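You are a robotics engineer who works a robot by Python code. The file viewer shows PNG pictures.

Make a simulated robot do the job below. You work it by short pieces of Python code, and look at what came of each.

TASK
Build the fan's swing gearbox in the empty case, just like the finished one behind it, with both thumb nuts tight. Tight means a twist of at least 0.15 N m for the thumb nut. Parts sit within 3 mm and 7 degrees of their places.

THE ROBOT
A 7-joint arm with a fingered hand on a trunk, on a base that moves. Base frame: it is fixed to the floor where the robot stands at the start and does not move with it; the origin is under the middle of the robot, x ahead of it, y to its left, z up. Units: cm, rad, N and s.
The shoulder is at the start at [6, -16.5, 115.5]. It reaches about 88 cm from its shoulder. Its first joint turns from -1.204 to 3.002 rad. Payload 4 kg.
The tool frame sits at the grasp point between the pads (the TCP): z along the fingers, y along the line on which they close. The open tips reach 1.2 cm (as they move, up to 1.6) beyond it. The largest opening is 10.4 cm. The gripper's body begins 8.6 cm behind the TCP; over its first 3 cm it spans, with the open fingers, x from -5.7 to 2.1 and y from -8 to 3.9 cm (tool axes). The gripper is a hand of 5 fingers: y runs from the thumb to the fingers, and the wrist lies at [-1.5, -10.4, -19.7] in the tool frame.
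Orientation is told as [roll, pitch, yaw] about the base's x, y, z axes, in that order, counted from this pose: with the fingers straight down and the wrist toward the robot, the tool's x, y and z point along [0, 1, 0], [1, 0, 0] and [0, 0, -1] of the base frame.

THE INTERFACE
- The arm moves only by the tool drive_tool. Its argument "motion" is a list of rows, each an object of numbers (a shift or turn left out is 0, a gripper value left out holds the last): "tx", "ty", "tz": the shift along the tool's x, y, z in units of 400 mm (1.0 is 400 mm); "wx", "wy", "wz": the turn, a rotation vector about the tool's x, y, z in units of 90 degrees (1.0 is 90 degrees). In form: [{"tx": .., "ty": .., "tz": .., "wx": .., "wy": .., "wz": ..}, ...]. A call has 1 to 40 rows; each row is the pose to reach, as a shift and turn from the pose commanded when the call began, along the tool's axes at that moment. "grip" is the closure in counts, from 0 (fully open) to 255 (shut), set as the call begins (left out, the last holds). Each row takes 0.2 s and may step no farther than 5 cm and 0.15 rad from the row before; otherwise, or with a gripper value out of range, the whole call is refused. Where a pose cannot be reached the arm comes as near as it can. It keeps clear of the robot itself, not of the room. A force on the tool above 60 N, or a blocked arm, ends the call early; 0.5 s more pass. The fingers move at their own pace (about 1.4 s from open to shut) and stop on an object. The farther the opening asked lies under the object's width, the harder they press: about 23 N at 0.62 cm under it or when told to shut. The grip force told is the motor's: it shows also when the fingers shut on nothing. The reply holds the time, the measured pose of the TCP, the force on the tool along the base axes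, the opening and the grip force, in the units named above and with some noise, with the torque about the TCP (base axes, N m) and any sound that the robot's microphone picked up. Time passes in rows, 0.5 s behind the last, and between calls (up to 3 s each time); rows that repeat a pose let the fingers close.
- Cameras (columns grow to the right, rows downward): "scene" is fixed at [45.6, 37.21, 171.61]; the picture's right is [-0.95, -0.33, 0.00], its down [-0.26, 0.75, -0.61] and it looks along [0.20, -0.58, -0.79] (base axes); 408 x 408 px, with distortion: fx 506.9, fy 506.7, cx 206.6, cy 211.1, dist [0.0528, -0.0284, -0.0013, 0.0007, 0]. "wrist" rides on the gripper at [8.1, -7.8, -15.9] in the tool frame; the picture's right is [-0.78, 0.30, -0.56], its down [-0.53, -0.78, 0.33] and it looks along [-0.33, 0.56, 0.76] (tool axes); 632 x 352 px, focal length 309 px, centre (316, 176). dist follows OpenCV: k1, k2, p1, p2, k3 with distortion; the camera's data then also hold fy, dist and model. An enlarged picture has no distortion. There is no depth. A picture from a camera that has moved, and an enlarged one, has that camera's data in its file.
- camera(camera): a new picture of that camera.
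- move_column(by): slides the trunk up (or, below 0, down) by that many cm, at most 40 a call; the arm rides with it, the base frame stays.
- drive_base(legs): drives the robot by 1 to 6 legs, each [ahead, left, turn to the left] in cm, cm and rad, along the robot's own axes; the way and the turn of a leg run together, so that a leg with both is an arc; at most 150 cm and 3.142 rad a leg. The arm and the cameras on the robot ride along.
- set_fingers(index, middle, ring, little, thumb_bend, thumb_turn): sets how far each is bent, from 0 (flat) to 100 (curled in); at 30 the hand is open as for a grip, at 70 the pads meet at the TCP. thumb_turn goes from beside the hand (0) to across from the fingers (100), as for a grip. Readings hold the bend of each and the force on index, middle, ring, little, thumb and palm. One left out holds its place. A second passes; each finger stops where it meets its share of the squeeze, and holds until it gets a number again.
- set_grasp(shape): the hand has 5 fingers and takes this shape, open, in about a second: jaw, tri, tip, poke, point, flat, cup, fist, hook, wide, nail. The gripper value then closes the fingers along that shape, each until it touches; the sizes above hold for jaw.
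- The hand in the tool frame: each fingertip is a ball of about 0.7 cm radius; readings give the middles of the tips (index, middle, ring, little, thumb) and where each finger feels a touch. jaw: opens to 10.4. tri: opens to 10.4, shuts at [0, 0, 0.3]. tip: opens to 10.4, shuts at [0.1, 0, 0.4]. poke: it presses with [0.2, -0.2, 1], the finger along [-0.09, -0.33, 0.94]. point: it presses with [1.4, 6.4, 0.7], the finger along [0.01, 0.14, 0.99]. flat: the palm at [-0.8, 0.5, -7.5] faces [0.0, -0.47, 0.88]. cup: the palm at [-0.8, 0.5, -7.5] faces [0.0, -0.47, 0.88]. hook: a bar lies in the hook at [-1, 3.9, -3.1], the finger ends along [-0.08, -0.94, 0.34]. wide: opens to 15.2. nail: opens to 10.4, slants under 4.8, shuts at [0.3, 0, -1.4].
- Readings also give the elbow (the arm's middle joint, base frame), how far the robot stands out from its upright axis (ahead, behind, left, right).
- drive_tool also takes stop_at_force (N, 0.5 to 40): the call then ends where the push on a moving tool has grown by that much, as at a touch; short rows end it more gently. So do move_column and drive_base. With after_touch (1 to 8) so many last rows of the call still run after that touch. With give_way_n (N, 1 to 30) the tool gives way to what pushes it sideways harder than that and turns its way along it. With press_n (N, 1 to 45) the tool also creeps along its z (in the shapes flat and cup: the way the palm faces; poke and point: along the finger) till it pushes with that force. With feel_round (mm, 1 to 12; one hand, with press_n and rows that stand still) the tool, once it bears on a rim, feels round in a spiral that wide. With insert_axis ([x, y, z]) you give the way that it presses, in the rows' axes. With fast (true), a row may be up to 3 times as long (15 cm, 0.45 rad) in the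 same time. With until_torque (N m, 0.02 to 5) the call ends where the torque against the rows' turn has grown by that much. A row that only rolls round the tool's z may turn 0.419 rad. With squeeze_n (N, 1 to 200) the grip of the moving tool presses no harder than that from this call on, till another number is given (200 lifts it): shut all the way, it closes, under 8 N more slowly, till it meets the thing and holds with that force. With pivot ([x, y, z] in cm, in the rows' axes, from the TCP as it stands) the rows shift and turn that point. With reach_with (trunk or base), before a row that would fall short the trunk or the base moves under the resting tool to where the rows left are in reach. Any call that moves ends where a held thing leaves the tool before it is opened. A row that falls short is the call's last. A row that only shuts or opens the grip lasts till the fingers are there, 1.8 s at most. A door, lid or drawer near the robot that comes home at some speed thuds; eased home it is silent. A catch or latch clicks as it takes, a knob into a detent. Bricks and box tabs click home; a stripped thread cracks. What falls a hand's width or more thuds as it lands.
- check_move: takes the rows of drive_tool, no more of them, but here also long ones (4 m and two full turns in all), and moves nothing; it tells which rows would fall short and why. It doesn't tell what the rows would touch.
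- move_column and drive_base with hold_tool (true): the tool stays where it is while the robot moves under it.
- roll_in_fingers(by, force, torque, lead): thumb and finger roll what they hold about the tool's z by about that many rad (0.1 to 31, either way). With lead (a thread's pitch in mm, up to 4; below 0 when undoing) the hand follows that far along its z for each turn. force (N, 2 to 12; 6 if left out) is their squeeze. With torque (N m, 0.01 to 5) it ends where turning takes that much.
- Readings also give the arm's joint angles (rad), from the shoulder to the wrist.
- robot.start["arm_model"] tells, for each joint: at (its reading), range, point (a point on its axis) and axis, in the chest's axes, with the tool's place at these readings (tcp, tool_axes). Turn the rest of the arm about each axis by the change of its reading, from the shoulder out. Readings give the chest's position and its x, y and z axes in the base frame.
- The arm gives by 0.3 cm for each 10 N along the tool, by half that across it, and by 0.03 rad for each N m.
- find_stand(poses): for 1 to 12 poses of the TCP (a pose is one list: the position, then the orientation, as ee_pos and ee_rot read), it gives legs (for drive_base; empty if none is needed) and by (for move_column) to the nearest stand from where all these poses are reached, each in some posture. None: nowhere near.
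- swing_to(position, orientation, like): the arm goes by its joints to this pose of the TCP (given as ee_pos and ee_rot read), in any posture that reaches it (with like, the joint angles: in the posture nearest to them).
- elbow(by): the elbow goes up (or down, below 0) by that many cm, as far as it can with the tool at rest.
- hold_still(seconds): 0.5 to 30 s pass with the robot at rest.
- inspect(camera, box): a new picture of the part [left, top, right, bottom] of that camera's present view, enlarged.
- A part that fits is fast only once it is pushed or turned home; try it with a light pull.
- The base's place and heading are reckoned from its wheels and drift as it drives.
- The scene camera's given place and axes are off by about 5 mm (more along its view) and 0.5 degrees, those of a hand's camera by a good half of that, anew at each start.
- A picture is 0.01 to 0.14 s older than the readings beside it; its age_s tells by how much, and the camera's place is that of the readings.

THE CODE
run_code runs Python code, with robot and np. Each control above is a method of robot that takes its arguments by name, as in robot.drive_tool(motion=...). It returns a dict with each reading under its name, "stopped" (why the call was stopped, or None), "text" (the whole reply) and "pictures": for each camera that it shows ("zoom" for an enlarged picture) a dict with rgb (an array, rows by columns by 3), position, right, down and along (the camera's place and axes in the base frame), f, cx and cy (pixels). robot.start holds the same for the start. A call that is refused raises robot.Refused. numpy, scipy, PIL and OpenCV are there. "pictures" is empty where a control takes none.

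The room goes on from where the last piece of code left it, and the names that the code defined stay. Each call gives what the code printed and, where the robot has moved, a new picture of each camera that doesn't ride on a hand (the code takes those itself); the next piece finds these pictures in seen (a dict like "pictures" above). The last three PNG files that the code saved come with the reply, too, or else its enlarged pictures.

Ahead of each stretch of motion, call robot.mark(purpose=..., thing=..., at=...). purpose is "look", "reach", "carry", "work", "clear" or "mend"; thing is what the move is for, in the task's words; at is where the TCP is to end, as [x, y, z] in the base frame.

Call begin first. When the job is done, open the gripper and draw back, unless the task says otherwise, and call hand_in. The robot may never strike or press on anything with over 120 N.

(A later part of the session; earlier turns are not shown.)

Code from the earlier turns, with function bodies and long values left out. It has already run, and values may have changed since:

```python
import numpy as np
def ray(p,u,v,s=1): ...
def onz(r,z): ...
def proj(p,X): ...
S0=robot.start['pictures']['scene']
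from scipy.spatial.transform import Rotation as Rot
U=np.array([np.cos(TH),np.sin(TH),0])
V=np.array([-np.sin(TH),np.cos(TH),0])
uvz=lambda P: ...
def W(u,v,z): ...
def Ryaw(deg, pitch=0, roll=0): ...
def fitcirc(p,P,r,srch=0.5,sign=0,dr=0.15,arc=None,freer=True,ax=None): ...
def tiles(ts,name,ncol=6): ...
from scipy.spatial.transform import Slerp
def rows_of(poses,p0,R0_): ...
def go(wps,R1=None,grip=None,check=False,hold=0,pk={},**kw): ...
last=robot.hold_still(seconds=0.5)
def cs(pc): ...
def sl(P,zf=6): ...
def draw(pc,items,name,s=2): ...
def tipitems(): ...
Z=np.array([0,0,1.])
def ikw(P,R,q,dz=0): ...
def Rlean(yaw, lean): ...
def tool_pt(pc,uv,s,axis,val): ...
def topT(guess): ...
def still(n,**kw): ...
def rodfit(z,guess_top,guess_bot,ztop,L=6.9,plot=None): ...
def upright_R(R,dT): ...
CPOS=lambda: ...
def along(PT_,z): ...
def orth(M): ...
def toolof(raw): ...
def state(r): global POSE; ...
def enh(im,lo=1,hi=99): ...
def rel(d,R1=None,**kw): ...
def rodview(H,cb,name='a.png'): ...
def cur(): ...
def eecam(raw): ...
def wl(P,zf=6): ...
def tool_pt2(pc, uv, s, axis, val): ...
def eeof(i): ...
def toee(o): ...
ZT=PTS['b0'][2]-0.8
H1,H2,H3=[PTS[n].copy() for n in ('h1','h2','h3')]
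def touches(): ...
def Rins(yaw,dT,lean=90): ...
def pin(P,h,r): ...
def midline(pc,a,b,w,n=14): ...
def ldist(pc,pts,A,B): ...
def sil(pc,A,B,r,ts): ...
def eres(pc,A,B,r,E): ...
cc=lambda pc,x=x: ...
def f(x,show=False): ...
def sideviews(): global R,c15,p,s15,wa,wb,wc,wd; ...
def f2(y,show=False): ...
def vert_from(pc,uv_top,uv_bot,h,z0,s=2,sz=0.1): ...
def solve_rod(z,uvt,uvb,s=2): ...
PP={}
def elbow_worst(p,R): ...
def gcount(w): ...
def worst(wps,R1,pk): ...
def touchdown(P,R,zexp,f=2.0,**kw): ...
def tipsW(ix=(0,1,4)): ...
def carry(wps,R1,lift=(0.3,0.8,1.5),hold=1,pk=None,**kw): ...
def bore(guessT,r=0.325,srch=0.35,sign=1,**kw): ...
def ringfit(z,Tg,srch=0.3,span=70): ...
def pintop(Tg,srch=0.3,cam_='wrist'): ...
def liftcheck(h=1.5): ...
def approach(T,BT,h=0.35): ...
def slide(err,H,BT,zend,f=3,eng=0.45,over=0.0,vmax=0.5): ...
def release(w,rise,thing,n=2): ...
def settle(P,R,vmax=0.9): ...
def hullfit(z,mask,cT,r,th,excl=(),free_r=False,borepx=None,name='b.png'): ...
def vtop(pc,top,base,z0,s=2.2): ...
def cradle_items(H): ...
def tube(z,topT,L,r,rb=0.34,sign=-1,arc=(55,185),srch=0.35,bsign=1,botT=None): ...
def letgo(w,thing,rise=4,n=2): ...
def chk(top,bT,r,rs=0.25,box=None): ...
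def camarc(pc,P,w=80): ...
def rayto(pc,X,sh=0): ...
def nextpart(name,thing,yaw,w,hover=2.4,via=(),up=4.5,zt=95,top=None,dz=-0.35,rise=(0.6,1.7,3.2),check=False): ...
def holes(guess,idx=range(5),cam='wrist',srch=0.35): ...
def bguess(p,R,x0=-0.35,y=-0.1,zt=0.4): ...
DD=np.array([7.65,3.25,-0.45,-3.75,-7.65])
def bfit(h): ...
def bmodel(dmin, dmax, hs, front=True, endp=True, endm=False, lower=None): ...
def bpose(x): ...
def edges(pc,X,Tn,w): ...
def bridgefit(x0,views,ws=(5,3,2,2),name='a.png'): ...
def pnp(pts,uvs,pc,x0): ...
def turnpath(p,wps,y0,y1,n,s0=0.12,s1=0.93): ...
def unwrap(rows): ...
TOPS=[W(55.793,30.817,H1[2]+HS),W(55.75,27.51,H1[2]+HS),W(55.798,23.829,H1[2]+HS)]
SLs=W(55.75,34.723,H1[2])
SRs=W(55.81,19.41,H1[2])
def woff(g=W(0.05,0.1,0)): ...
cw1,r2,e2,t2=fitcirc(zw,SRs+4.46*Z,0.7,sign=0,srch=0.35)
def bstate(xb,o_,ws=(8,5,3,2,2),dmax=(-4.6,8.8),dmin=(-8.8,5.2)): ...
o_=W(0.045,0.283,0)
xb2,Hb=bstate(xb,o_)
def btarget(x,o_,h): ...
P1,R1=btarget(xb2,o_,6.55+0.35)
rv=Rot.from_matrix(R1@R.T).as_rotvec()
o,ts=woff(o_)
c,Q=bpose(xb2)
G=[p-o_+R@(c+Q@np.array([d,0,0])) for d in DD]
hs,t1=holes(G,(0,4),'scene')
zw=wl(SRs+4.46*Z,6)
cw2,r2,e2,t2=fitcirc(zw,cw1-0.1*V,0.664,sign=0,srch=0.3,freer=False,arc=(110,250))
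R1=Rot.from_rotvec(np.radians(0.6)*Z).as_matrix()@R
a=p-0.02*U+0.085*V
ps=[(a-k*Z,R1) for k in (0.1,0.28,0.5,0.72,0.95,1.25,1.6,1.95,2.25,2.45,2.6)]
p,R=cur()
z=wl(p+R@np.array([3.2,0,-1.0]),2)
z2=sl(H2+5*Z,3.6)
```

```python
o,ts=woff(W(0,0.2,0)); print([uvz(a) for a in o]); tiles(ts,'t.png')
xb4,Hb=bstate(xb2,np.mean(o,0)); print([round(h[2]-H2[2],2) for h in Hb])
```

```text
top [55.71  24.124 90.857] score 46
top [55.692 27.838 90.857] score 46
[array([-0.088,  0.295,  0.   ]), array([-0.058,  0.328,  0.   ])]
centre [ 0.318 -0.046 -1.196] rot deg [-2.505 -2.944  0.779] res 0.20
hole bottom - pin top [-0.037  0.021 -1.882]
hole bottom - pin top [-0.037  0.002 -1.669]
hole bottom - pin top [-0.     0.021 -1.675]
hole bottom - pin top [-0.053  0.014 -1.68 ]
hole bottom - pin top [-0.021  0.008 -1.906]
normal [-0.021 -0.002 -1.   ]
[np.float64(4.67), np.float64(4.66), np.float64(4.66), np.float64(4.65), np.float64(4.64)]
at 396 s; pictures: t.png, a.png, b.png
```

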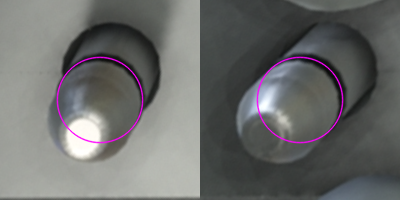

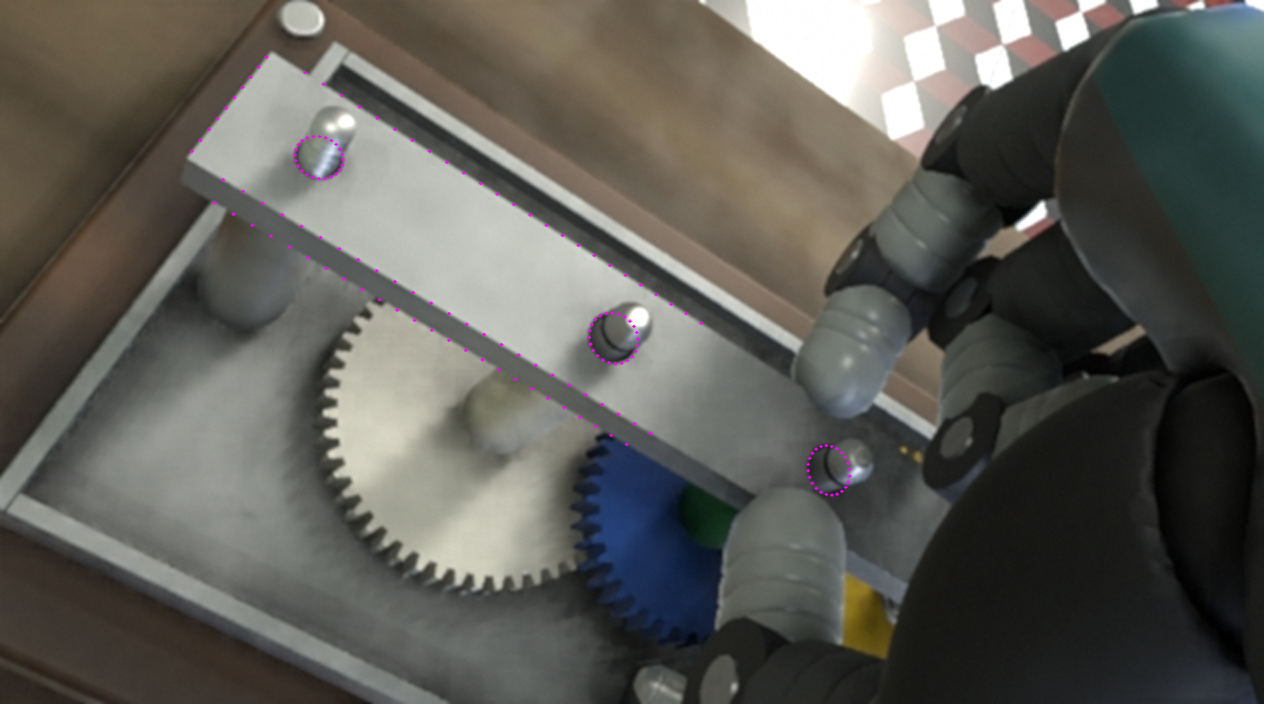

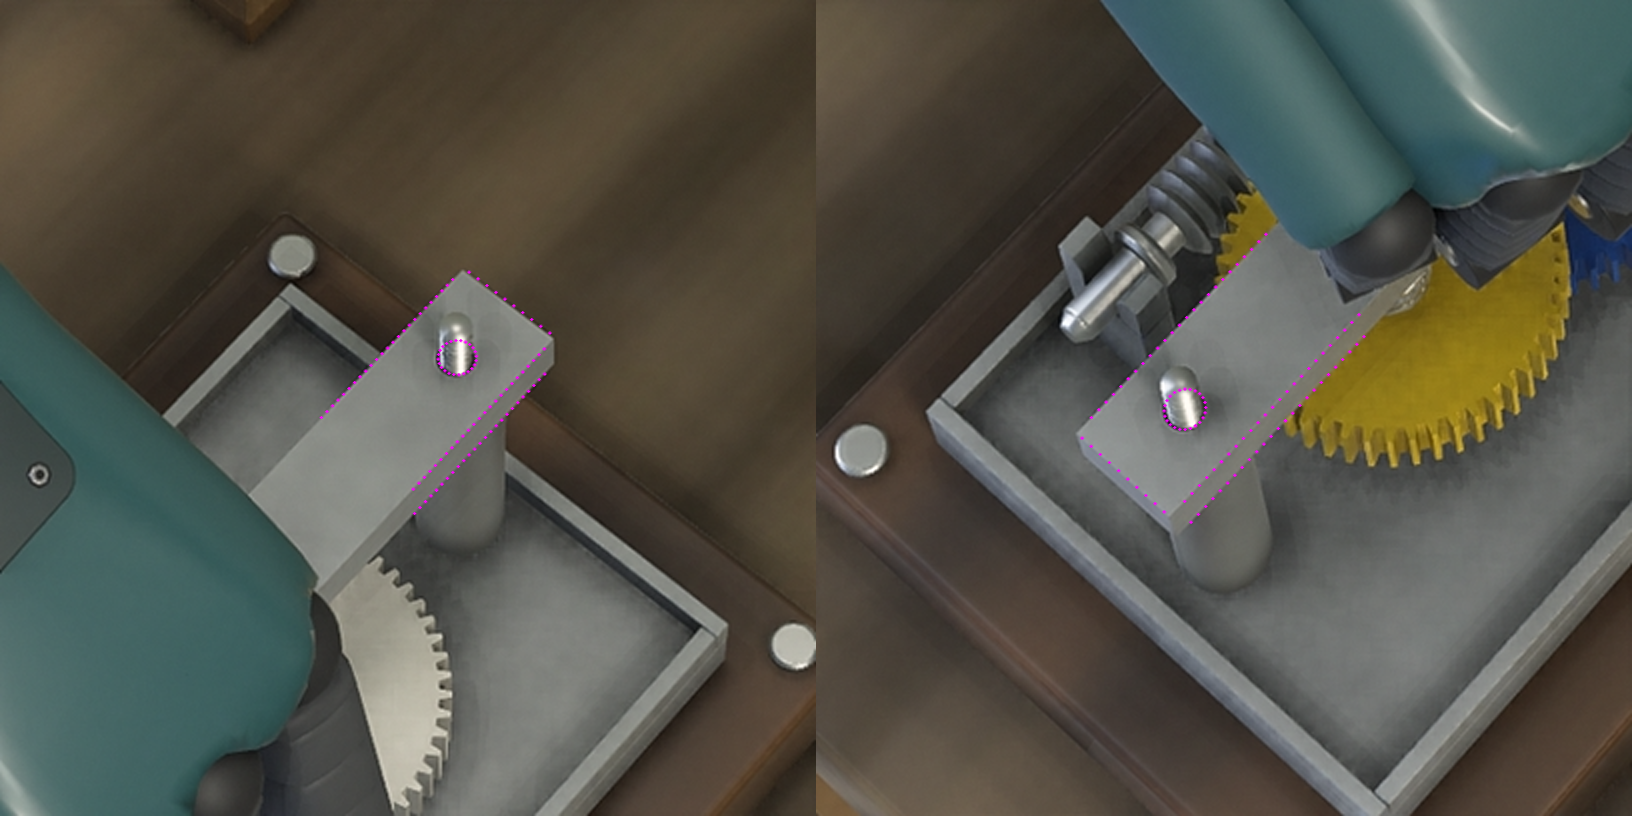

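```python
letgo(2.7,'bridge')
z2=sl(H2+5*Z,3.6); draw(z2,[],'b.png')
p,R=cur(); T=PP['nutA']; Ph=T+4.6*Z
robot.mark(purpose='reach',thing='thumb nut',at=list(T+0.05*Z))
ps=[(p+h*Z,R) for h in (0.5,1.4,2.7)]
q=turnpath(ps[-1][0],[np.r_[p[:2],95],W(61,13,95),np.r_[Ph[:2],92.5],Ph],-179,0,33,s0=0.0,s1=0.97)
ps+=q+[q[-1]]; rows=unwrap(rows_of(ps,p,R)); print(robot.check_move(motion=rows)['text'])
print(max(np.linalg.norm(Rot.from_matrix(a[1].T@b[1]).as_rotvec()) for a,b in zip(ps,ps[1:])),min(elbow_worst(a,b) for a,b in ps)); print([np.round(uvz(a),1).tolist() for a,b in ps[::3]])
```

```text
uvz [55.671 27.647 88.79 ] rpy [  3.    1.3 181. ] F [0.0, 0.3, -0.6] T [-0.02, 0.02, 0.01] w 2.67 ff 0.0 [0.0, 0.1, 0.0, 0.0, 0.0, 0.0] tips [0.22, 2.08, -1.32] [0.19, -2.17, -1.46] elbow [ 56.   2. 120.] q [ 1.69  0.47 -2.    1.46 -0.83  1.46  1.18] stop None
   >> mean force: [0.1, -0.07, 0.05]
   >> joints allow a turn about the tool's z of: [1.571, -4.363]
every row is in reach
fingertips at the last pose, as now bent (base frame): [[76.3, -25.6, 90.0], [73.7, -25.7, 93.4], [72.7, -27.1, 94.4], [72.2, -28.2, 94.9], [72.3, -24.0, 90.2]]
0.11288065114563495 -20.661351360874594
[[55.7, 27.6, 89.3], [55.7, 27.6, 91.8], [55.8, 27.3, 94.0], [57.1, 23.7, 95.0], [58.6, 19.7, 95.0], [60.2, 15.8, 95.0], [62.8, 12.5, 94.7], [66.3, 10.2, 94.2], [70.1, 8.3, 93.7], [73.8, 6.3, 93.1], [77.4, 4.4, 92.0], [78.3, 4.0, 89.5], [78.3, 4.0, 88.7]]
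at 397 s; pictures: scene, b.png
```

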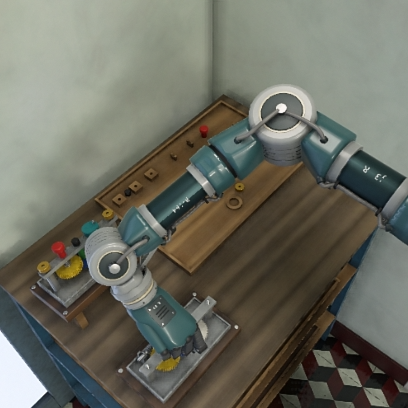

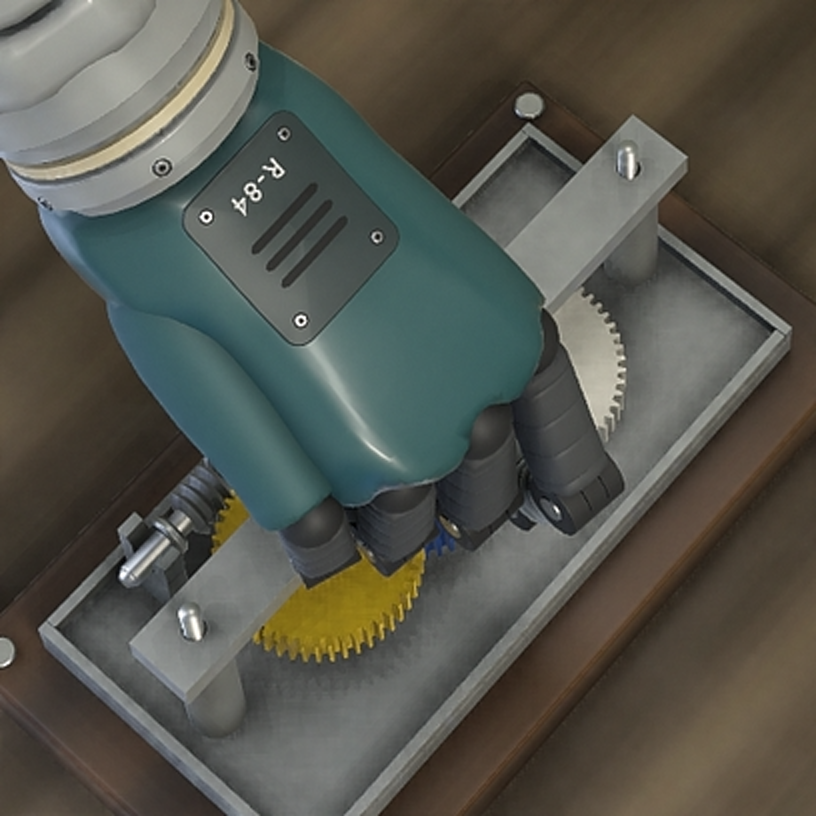

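```python
state(robot.drive_tool(motion=rows))
state(robot.set_grasp(shape='tip'))
T=PP['nutA']; z=wl(T,6); c,r,e,t=fitcirc(z,T,1.03,sign=0); c2,r2,e2,t2=fitcirc(z,T,0.27,sign=1); print(uvz(c),r,e,uvz(c2),r2,e2); tiles([t,t2],'t.png'); draw(z,[('c',c2,1.03),('c',c2-0.9*Z,1.03,(0,255,255))],'a.png')
z2=sl(H2+3*Z,3.6); draw(z2,[('p',T_) for T_ in TOPS],'b.png')
```

```text
uvz [78.311  3.978 88.57 ] rpy [ 0.   0.1 -0.1] F [0.0, -1.0, 0.3] T [0.06, -0.01, 0.04] w 2.66 ff 0.1 [0.0, 0.0, 0.0, 0.1, 0.0, 0.1] tips [0.22, 2.08, -1.32] [0.19, -2.06, -1.45] elbow [ 47. -20. 119.] q [ 1.83  1.16 -2.15  1.71 -2.17  0.9  -1.91] stop None
   >> joints allow a turn about the tool's z of: [2.618, -0.524]
uvz [78.311  3.978 88.58 ] rpy [ 0.1  0.1 -0.2] F [0.7, 0.0, -0.1] T [0.04, -0.01, 0.0] w 8.96 ff 0.0 [0.1, 0.0, 0.1, 0.1, 0.0, 0.1] tips [0.01, 5.65, 0.35] [0.1, -5.73, 0.13] elbow [ 47. -20. 119.] q [ 1.83  1.16 -2.15  1.71 -2.17  0.9  -1.91] stop None
[78.273  4.12  84.059] 1.0269179973467881 0.009604139840707182 [78.301  4.101 84.059] 0.28111984971071374 0.003848068629959678
at 408 s; pictures: scene, t.png, a.png, b.png
```

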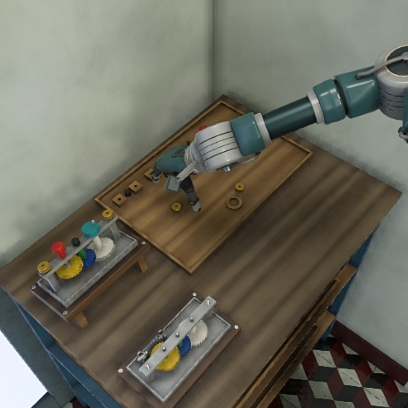

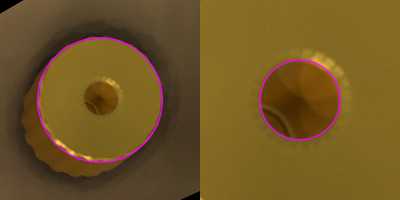

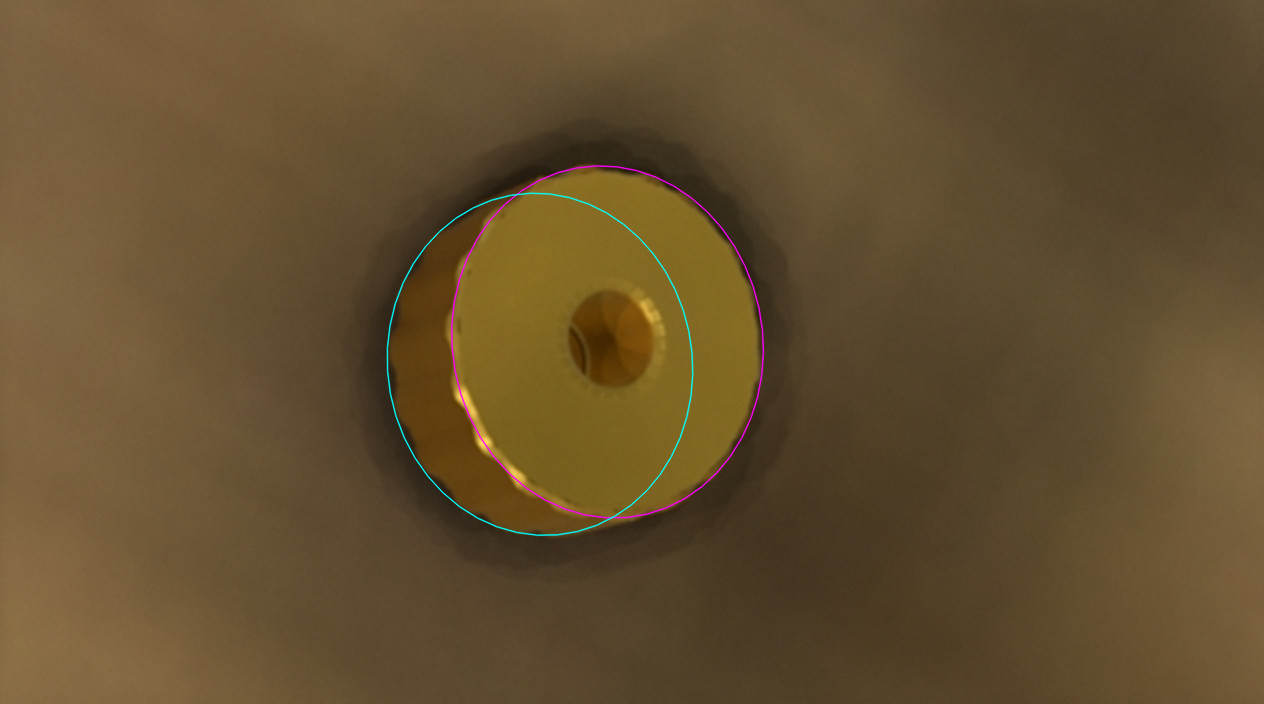

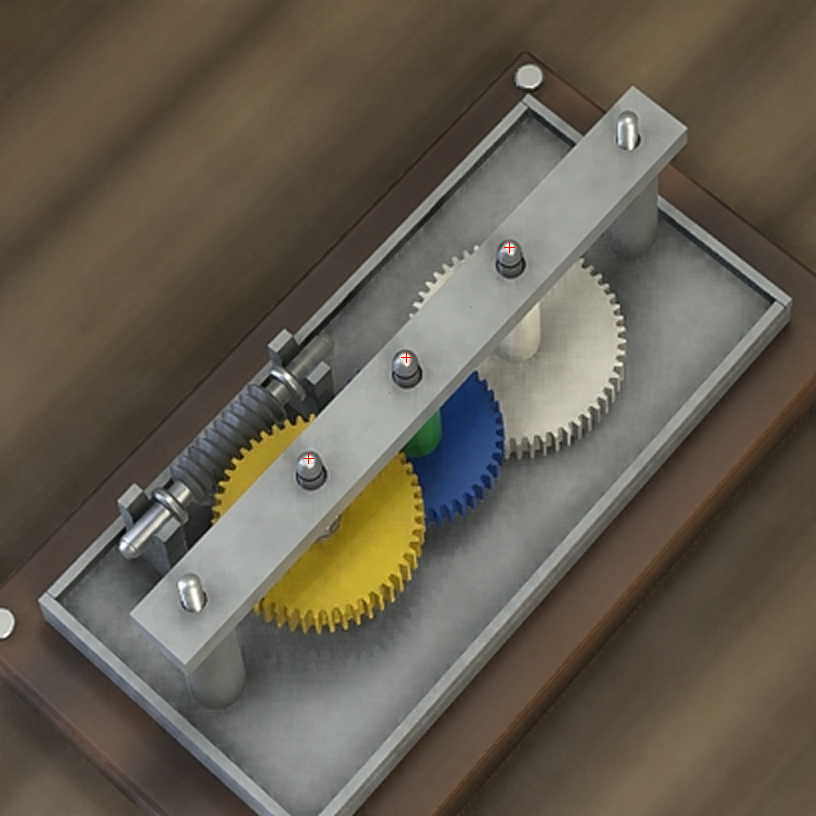

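```python
R=Ryaw(0); oT=np.array([0.05,-0.08,0]); P=np.r_[(c2-R@oT)[:2],ZT+2.9]
go([P],R,grip=gcount(3.4),hold=2,pk=dict(vmax=0.9,acc=0.4,vend=0.3))
p,R=cur(); z=wl(T,6); c2,r2,e2,t2=fitcirc(z,T,0.28,sign=1); print(R.T@(c2-p))
touchdown(c2-R@oT,R,ZT+1.55)
p,R=cur(); z=wl(T,5); c2,r2,e2,t2=fitcirc(z,T,0.28,sign=1); print(R.T@(c2-p),last['fingertips']); draw(z,tipitems(),'a.png')
```

```text
uvz [78.606  3.858 85.74 ] rpy [-0.5 -0.2  0.3] F [-0.1, -0.4, 0.6] T [-0.01, 0.03, 0.06] w 3.47 ff 0.1 [0.1, 0.0, 0.0, 0.1, 0.0, 0.0] tips [0.1, 2.35, 0.44] [0.01, -2.52, 0.32] elbow [ 48. -19. 119.] q [ 1.76  1.13 -2.15  1.68 -2.23  0.84 -1.86] stop None
   >> mean force: [0.09, -0.18, -0.27]
   >> joints allow a turn about the tool's z of: [2.618, -0.524]
[ 0.095 -0.154  1.679]
uvz [78.107  4.005 84.13 ] rpy [-0.5 -0.1  0.3] F [0.1, 0.5, 0.9] T [0.03, -0.02, 0.02] w 3.28 ff 0.1 [0.4, 0.0, 0.1, 0.0, 0.0, 0.1] tips [0.04, 2.38, 0.36] [0.01, -2.52, 0.32] elbow [ 48. -19. 118.] q [ 1.72  1.12 -2.15  1.67 -2.27  0.82 -1.82] stop None
   >> touch: [[0.29, 2.61, 1.23], -, -, -, -]
   >> joints allow a turn about the tool's z of: [2.618, -0.524]
[-0.038  0.094  0.071] [[0.04, 2.38, 0.36], [-0.91, -0.38, -4.68], [-2.48, -0.7, -5.54], [-3.61, -0.75, -6.04], [0.01, -2.52, 0.32]]
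at 414 s; pictures: scene, a.png
```

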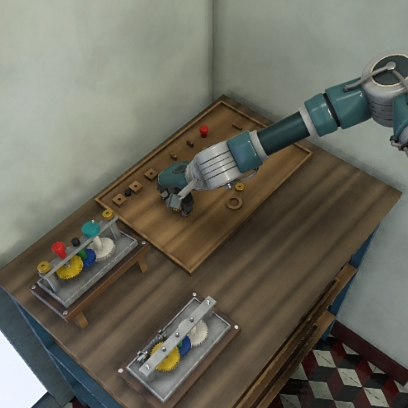

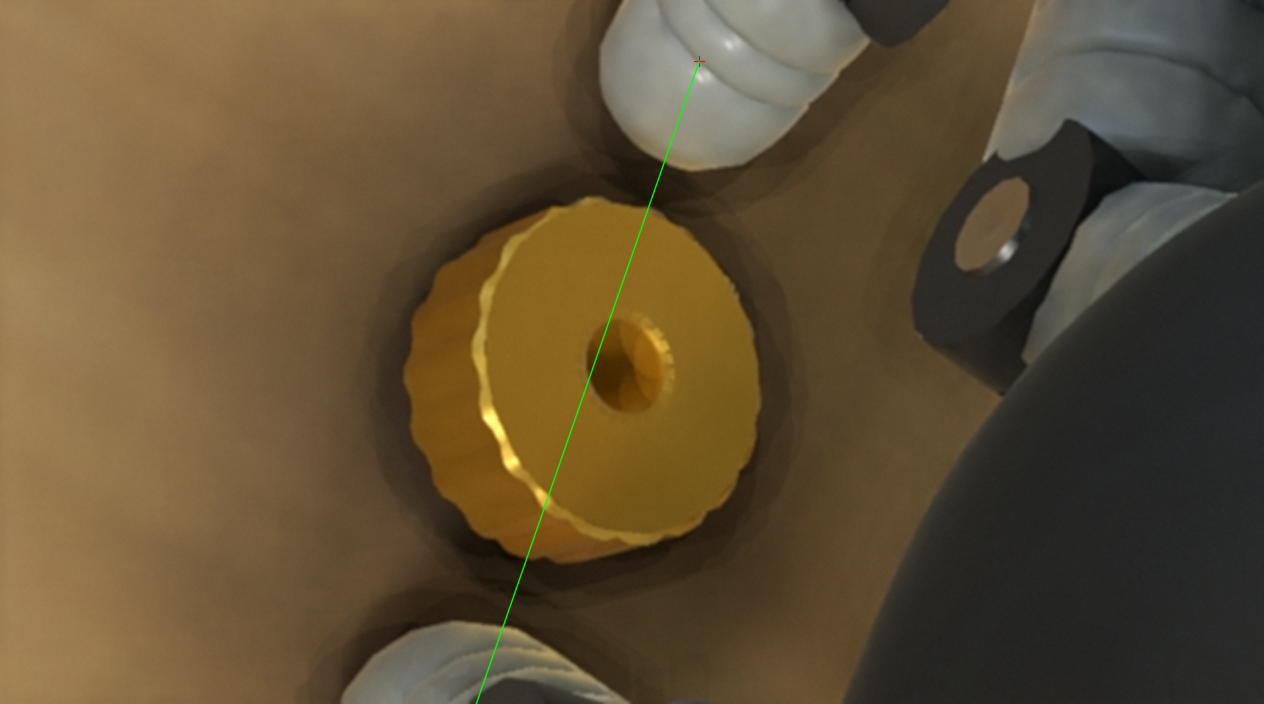

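```python
p,R=cur(); a=p+0.04*Z+0.08*R[:,1]
state(robot.drive_tool(motion=rows_of([(a,R)]*6,p,R),grip=255,squeeze_n=5))
robot.mark(purpose='carry',thing='thumb nut',at=list(SRs+7.6*Z))
print(liftcheck(1.5))
def nutfit(z,cT,name='a.png'):
    p,R=z['tool']; c,r,e,t=fitcirc(z,p+R@cT,0.28,sign=1,srch=0.3,ax=(R[:,1],R[:,0])); cT=R.T@(c-p)
    g=z['rgb'].astype(float); mask=(g[...,2]<0.36*g[...,0])&(g[...,0]>70); return cT,mask,proj(z,c)
p,R=cur(); z=wl(p,6); cT,mask,bp=nutfit(z,np.array([0.03,-0.08,-0.03])); print(cT); draw(z,[('c',p+R@cT,1.03),('c',p+R@cT-0.9*Z,1.03,(0,255,255))]+tipitems(),'a.png')
```

```text
uvz [78.291  4.002 84.16 ] rpy [-0.5 -0.2  0.3] F [-0.5, -0.1, -0.1] T [0.02, -0.01, -0.03] w 1.65 ff 5.4 [4.9, 0.0, 0.1, 0.1, 4.9, 0.0] tips [0.08, 1.37, 0.51] [0.07, -1.65, 0.26] elbow [ 48. -19. 118.] q [ 1.72  1.12 -2.15  1.67 -2.26  0.82 -1.82] stop None
   >> mean force: [0.15, 0.02, 0.13]
   >> touch: [[0.11, 0.94, 0.41], -, -, -, [-0.01, -1.11, 0.28]]
   >> joints allow a turn about the tool's z of: [2.618, -0.349]
uvz [78.367  4.054 85.58 ] rpy [-0.5 -0.2  0.3] F [0.1, 0.3, 1.2] T [-0.03, -0.02, -0.01] w 1.65 ff 5.6 [4.9, 0.1, 0.1, 0.0, 4.9, 0.0] tips [0.08, 1.37, 0.51] [0.07, -1.65, 0.26] elbow [ 48. -19. 118.] q [ 1.74  1.13 -2.14  1.69 -2.24  0.85 -1.85] stop None
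   >> touch: [[0.1, 0.96, 0.41], -, -, -, [0.02, -1.15, 0.3]]
   >> joints allow a turn about the tool's z of: [2.618, -0.524]
True
[ 0.031 -0.054 -0.03 ]
at 417 s; pictures: scene, a.png
```

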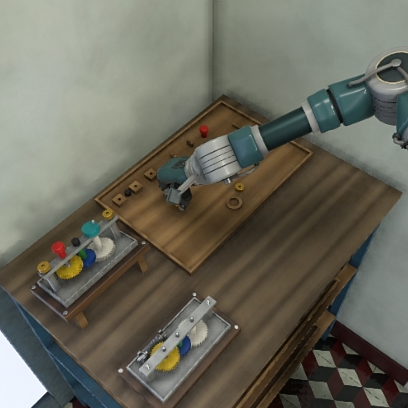

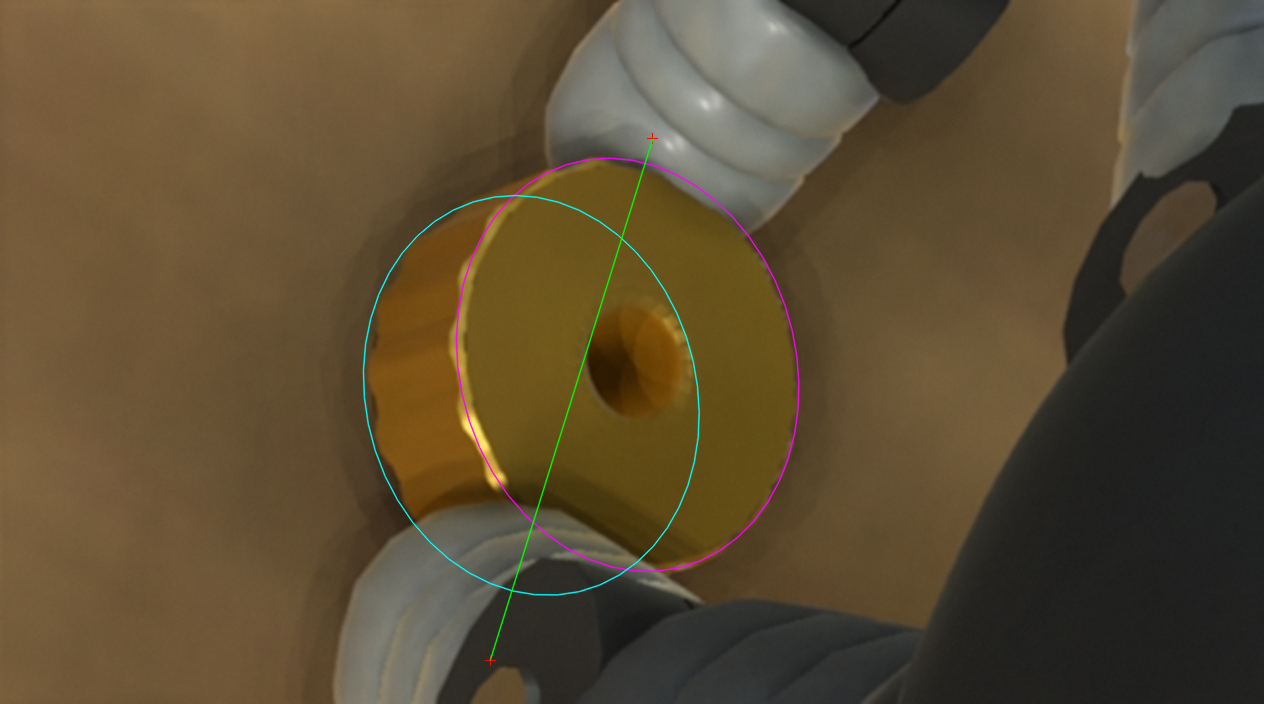

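```python
bT=cT+[0,0,1.3]; R1=Ryaw(28); TS=SRs+6.55*Z+W(0.05,0.12,0)
Pend=TS+1.6*Z+0.8*U-0.25*V-R1@bT
wps=[W(76.5,5.5,94),np.r_[Pend[:2],Pend[2]+1.6],Pend]
pk=dict(rc=4,vmax=3.4,acc=0.9,vend=0.4,rspan=(0.2,0.92)); print(worst(wps,R1,pk)); carry(wps,R1,lift=(),pk=pk)
p,R=cur(); z=wl(p,6); cT,mask,bp=nutfit(z,cT); print(cT)
zw=wl(TS,5); draw(zw,[('c',p+R@cT,1.03),('c',p+R@cT-0.9*Z,1.03,(0,255,255)),('c',TS-0.22*Z,0.25),('c',TS-1.15*Z,0.285,(0,255,0))],'a.png')
u,v=proj(S0,TS); zz=cs(robot.inspect(camera='scene',box=[int(u-19),int(v-24),int(u+19),int(v+14)])['pictures']['zoom']); draw(zz,[('c',p+R@cT-W(0.05,0.12,0),1.03)],'b.png')
o3,t=pintop(TOPS[2],0.4); print(uvz(o3-TOPS[2]))
```

```text
(13, np.float64(-21.8))
uvz [56.683 19.211 93.98 ] rpy [ 0.4 -0.2 28.1] F [-0.6, -0.2, -0.1] T [0.02, 0.01, -0.02] w 1.65 ff 5.0 [4.8, 0.0, 0.0, 0.0, 4.8, 0.0] tips [0.08, 1.37, 0.51] [0.07, -1.65, 0.26] elbow [ 48. -18. 122.] q [ 1.89  1.09 -2.07  2.39 -2.28  1.12 -1.75] stop None
   >> touch: [[0.09, 0.84, 0.41], -, -, -, [0.01, -1.17, 0.29]]
   >> joints allow a turn about the tool's z of: [5.236, -0.698]
[ 0.038 -0.057 -0.03 ]
top [55.747 23.946 90.857] score 45
[-0.051  0.117  0.   ]
at 420 s; pictures: scene, a.png, b.png
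```

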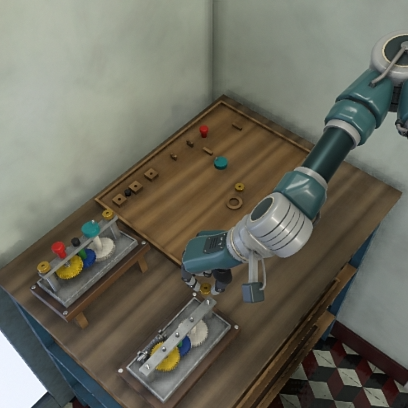

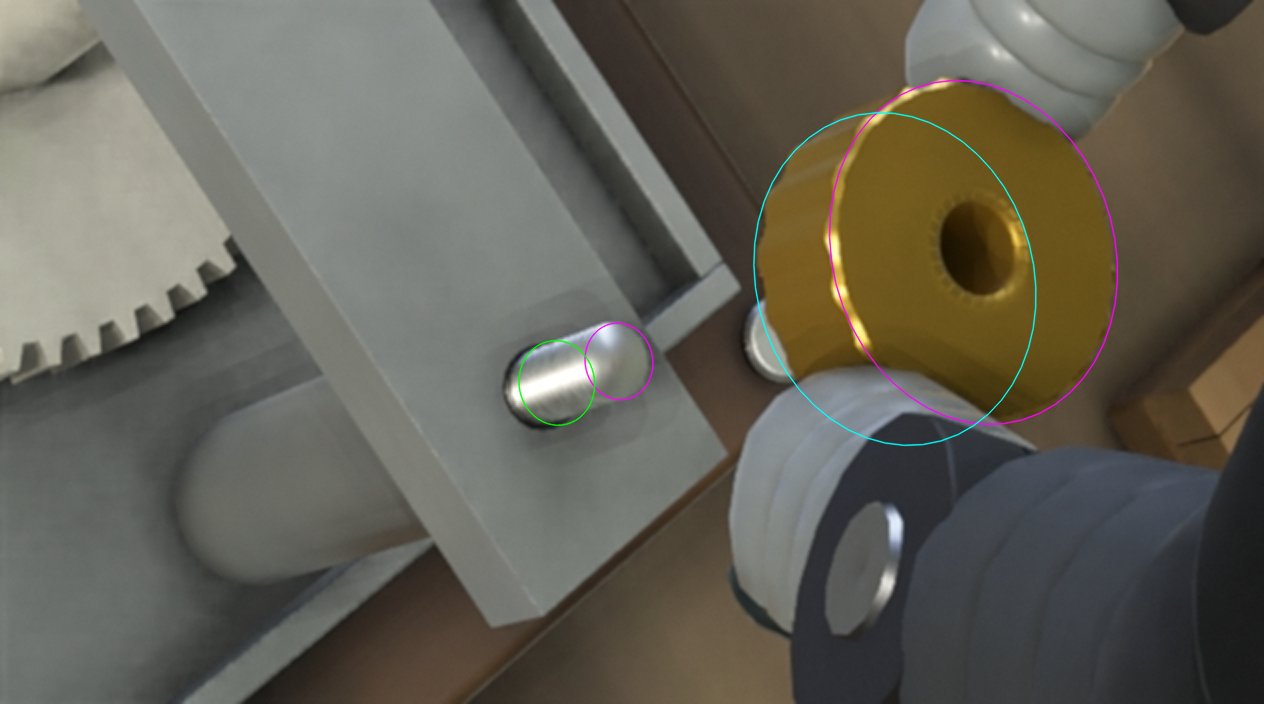

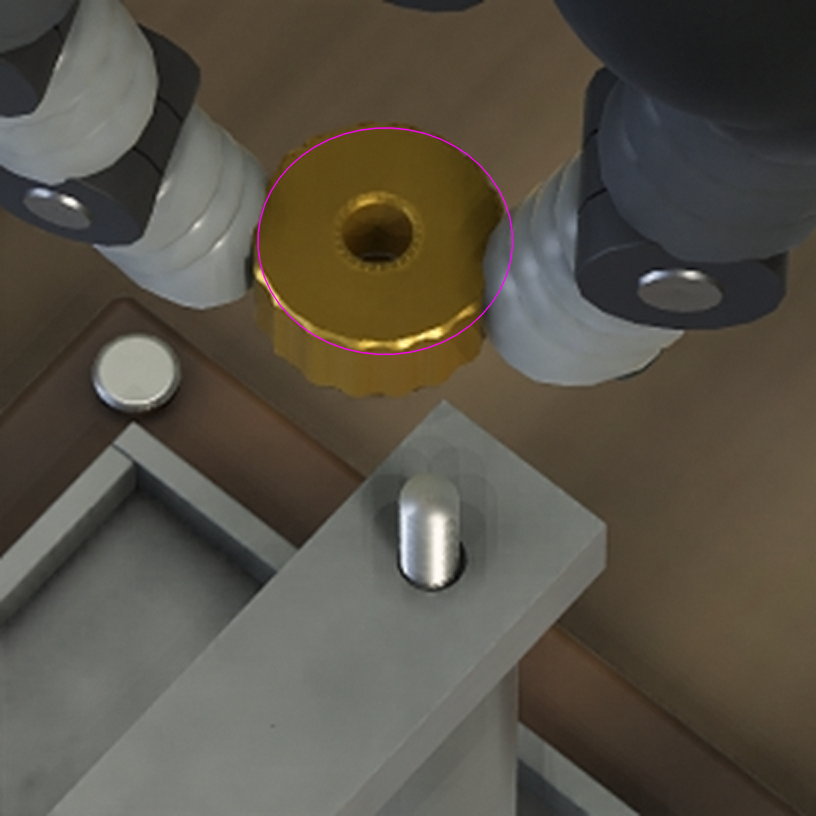

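```python
hole=onz(ray(zw,542,387,2),SRs[2]+5.4); cornW=onz(ray(zw,541,615,2),SRs[2]+5.4); print(uvz(hole),uvz(cornW))
top=W(55.77,19.53,SRs[2]+6.7); bT=cT+[0,0,1.3]; o3h=o3.copy()
err=approach(top,bT,h=0.35)
p,R=cur(); o3,t=pintop(o3h,0.3); top2=top+o3-o3h; print('err by groove',uvz(top2-(p+R@bT)))
zw=wl(TS-0.5*Z,5); draw(zw,[('c',p+R@cT,1.03),('c',top2-0.25*Z,0.25),('c',top2-1.3*Z,0.285,(0,255,0)),('p',cornW+o3-o3h)],'a.png')
zz=cs(robot.inspect(camera='scene',box=[int(u-19),int(v-24),int(u+19),int(v+14)])['pictures']['zoom']); h=(p+R@cT)[2]; cn,r,e,t=fitcirc(zz,np.r_[SRs[:2],h],0.28,sign=1,srch=0.35); print('scene err',uvz(SRs-cn)); draw(zz,[('c',np.r_[SRs[:2],h],1.03),('c',SRs+5.4*Z,0.285)],'b.png')
```

```text
[55.751 19.567 89.927] [54.853 18.377 89.927]
uvz [55.918 19.544 92.91 ] rpy [ 0.4 -0.1 28.1] F [-0.3, -0.7, 0.2] T [0.0, 0.01, 0.02] w 1.65 ff 5.1 [4.9, 0.1, 0.0, 0.1, 4.8, 0.0] tips [0.08, 1.37, 0.51] [0.07, -1.65, 0.26] elbow [ 49. -18. 121.] q [ 1.86  1.07 -2.07  2.41 -2.34  1.14 -1.7 ] stop None
   >> touch: [[0.09, 0.99, 0.35], -, -, -, [0.01, -1.08, 0.28]]
   >> joints allow a turn about the tool's z of: [5.236, -0.698]
to go [-0.078 -0.029 -0.414]
top [55.889 23.923 90.857] score 47
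err by groove [ 0.064 -0.052 -0.414]
scene err [ 0.064 -0.051 -8.414]
at 421 s; pictures: scene, a.png, b.png
```

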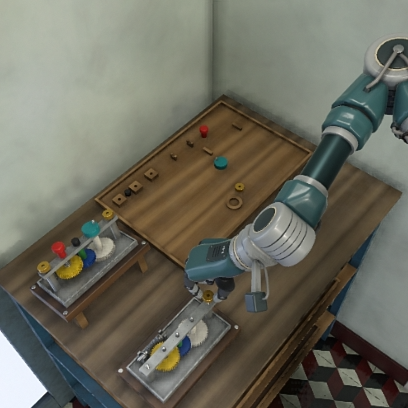

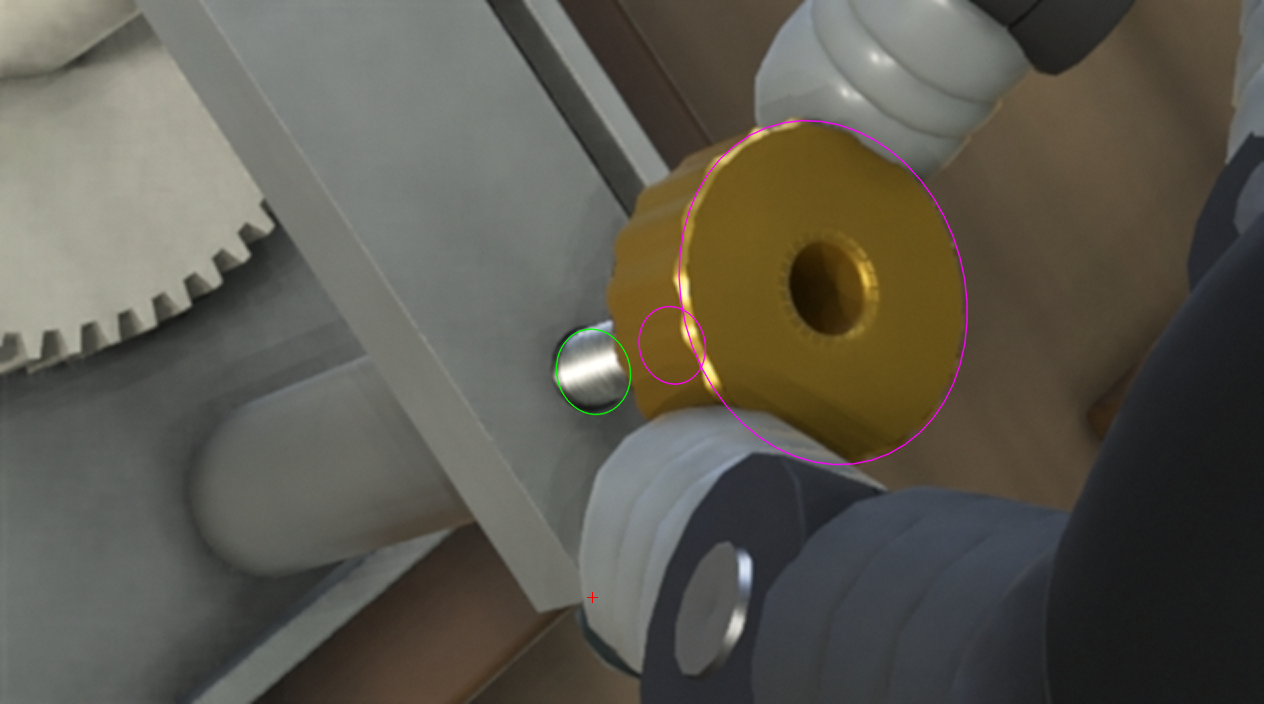

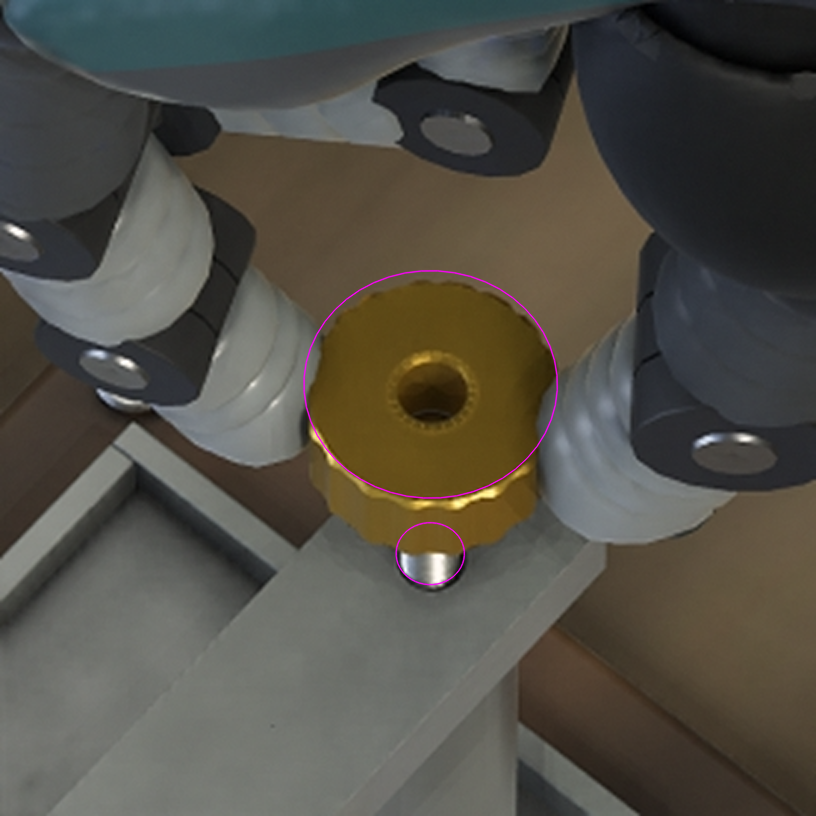

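```python
p,R=cur(); a=p+0.05*U-0.04*V
ps=[(a-k*Z,R) for k in (0.12,0.28,0.44,0.6,0.76,0.92,1.1,1.3,1.5)]
state(robot.drive_tool(motion=rows_of(ps,p,R),stop_at_force=2))
p,R=cur(); print('nut bottom over floor',(p+R@bT)[2]-SRs[2])
zw=wl(p-0.5*Z,5); draw(zw,[('c',p+R@cT,1.03),('c',p+R@cT-0.9*Z,1.03,(0,255,255))],'a.png')
zz=cs(robot.inspect(camera='scene',box=[int(u-19),int(v-24),int(u+19),int(v+14)])['pictures']['zoom']); h=(p+R@cT)[2]; draw(zz,[('c',np.r_[SRs[:2],h],1.03)],'b.png')
```

```text
uvz [55.908 19.433 91.45 ] rpy [ 0.4 -0.2 28.1] F [0.6, 1.0, 0.8] T [0.02, -0.02, -0.01] w 1.65 ff 4.7 [5.6, 0.1, 0.1, 0.0, 4.9, 0.0] tips [0.06, 1.44, 0.38] [0.1, -1.7, 0.31] elbow [ 49. -17. 121.] q [ 1.82  1.07 -2.08  2.4  -2.39  1.12 -1.68] stop stopped in row 9: the force on the tool changed by as much as was asked; the commanded pose now lies on the row's line, as far along as the tool got
   >> touch: [[0.09, 1.01, 0.41], -, -, -, [0.11, -1.01, 0.29]]
   >> joints allow a turn about the tool's z of: [5.236, -0.698]
   >> stopped in row 9: the force on the tool changed by as much as was asked; the commanded pose now lies on the row's line, as far along as the tool got
nut bottom over floor 5.653520655097736
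at 424 s; pictures: scene, a.png, b.png
```

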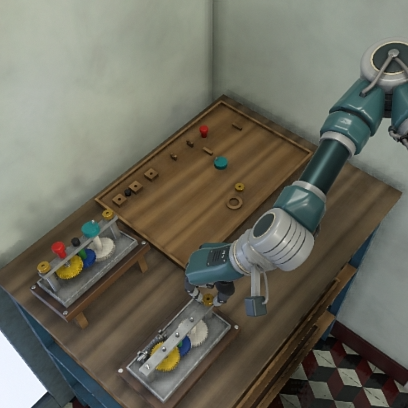

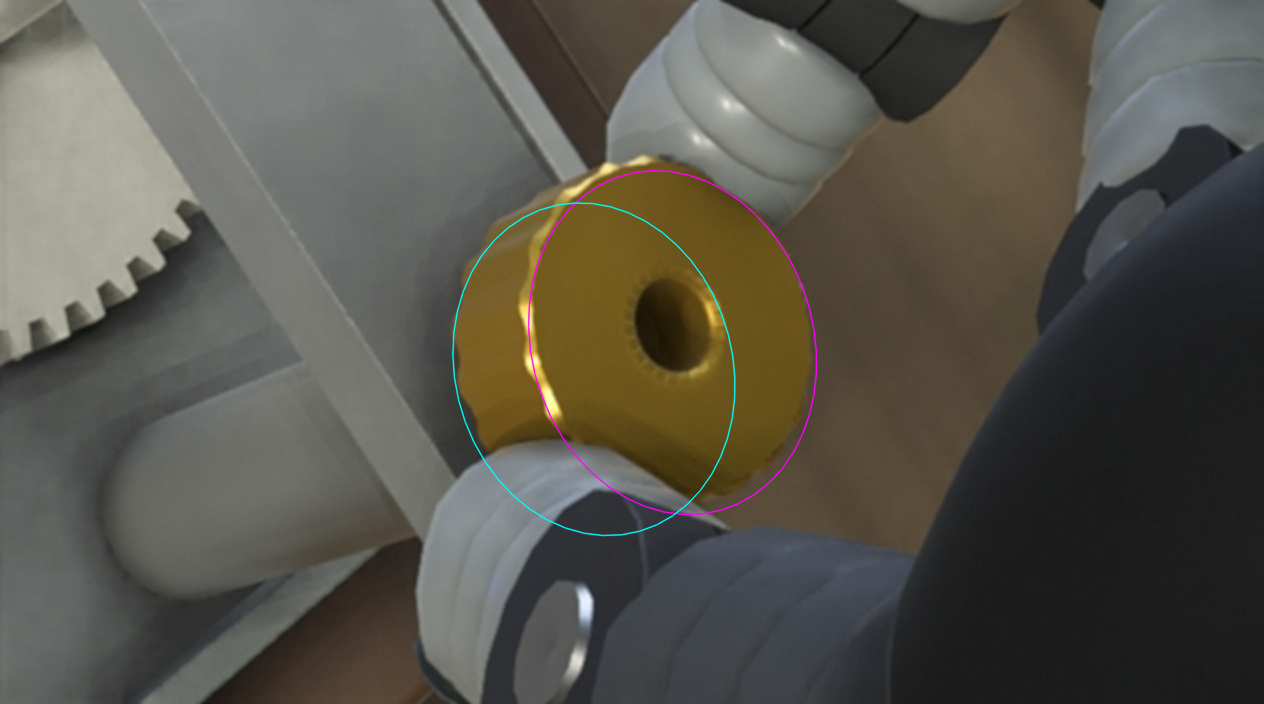

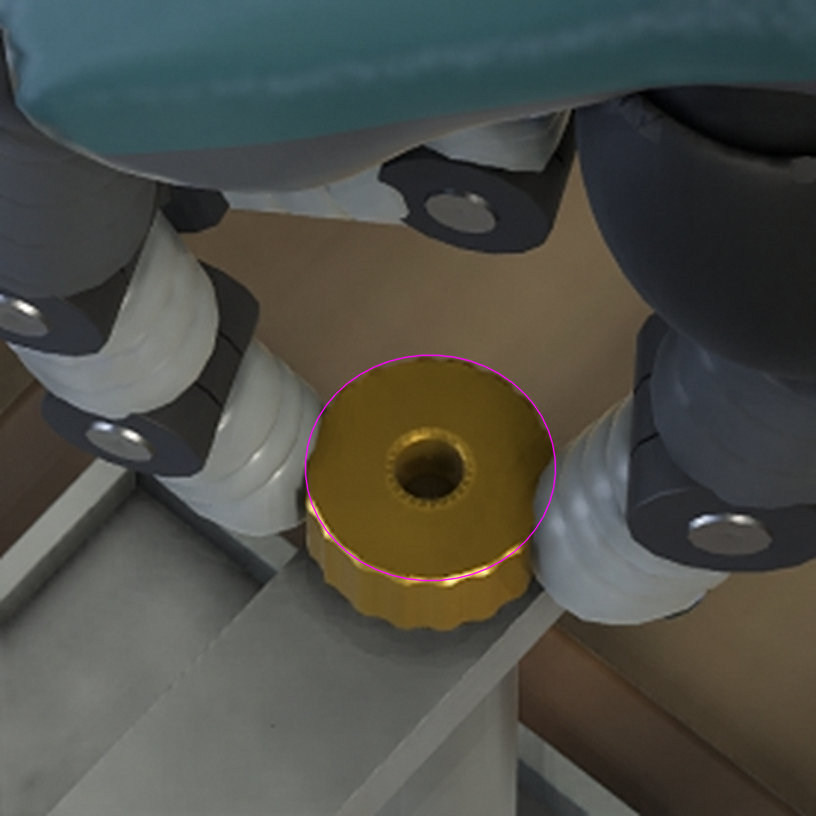

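```python
p,R=cur(); robot.mark(purpose='work',thing='thumb nut',at=list(p-0.28*Z))
r=robot.roll_in_fingers(by=31,lead=0.8,torque=0.22); state(r); print(r['text'])
p,R=cur(); zw=wl(p-0.5*Z,5); draw(zw,[('c',p+R@cT,1.03),('c',p+R@cT-0.9*Z,1.03,(0,255,255))],'a.png')
zz=cs(robot.inspect(camera='scene',box=[int(u-19),int(v-24),int(u+19),int(v+14)])['pictures']['zoom']); draw(zz,[('c',np.r_[SRs[:2],h],1.03)],'b.png')
```

```text
uvz [57.644 19.665 91.49 ] rpy [-0.2 -0.8 47.8] F [0.2, -1.1, -0.2] T [0.01, 0.0, 0.02] w 3.73 ff 0.0 [0.0, 0.1, 0.0, 0.1, 0.8, 0.0] tips [-0.01, 2.6, 0.38] [0.16, -2.53, 0.3] elbow [ 47. -20. 120.] q [ 1.82  1.16 -2.08  2.29 -2.24  0.83 -2.19] stop it turns too hard, or the strokes slip, at about 0.10 N m
   >> touch: [-, -, -, -, [0.58, -2.05, 0.35]]
   >> fingers rolled: 19.164
   >> strokes: 25
   >> stopped: it turns too hard, or the strokes slip, at about 0.10 N m
t: 509.7
ee_pos: [60.84, -2.83, 91.49]
ee_rot: [-0.004, -0.014, 0.459]
force: [0.2, -1.1, -0.2]
torque: [0.01, 0.0, 0.02]
gripper_width: 3.73
finger_force: 0.0
shape: tip
bend: [55.0, 93.0, 95.0, 96.0, 56.0, 100.0]
finger forces: [0.0, 0.1, 0.0, 0.1, 0.8, 0.0]
fingertips: [[-0.01, 2.6, 0.38], [-0.9, -0.38, -4.67], [-2.56, -0.7, -5.52], [-3.72, -0.76, -6.19], [0.16, -2.53, 0.3]]
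touch: [-, -, -, -, [0.58, -2.05, 0.35]]
joint angles: [1.819, 1.155, -2.082, 2.29, -2.236, 0.831, -2.192]
elbow: [36.62, -35.58, 119.9]
trunk travel left (down, up): [-66.8, 24.2]
robot x, y, heading: [15.39, 11.59, 0.006]
stands out: [50.3, 24.0, 24.0, 54.5]
chest position: [15.61, 10.92, 117.41]
chest axes: [[1.0, 0.0061, -0.0018], [-0.0061, 1.0, 0.0033], [0.0018, -0.0033, 1.0]]
fingers rolled: 19.164
strokes: 25
stopped: it turns too hard, or the strokes slip, at about 0.10 N m
at 510 s; pictures: scene, a.png, b.png
```

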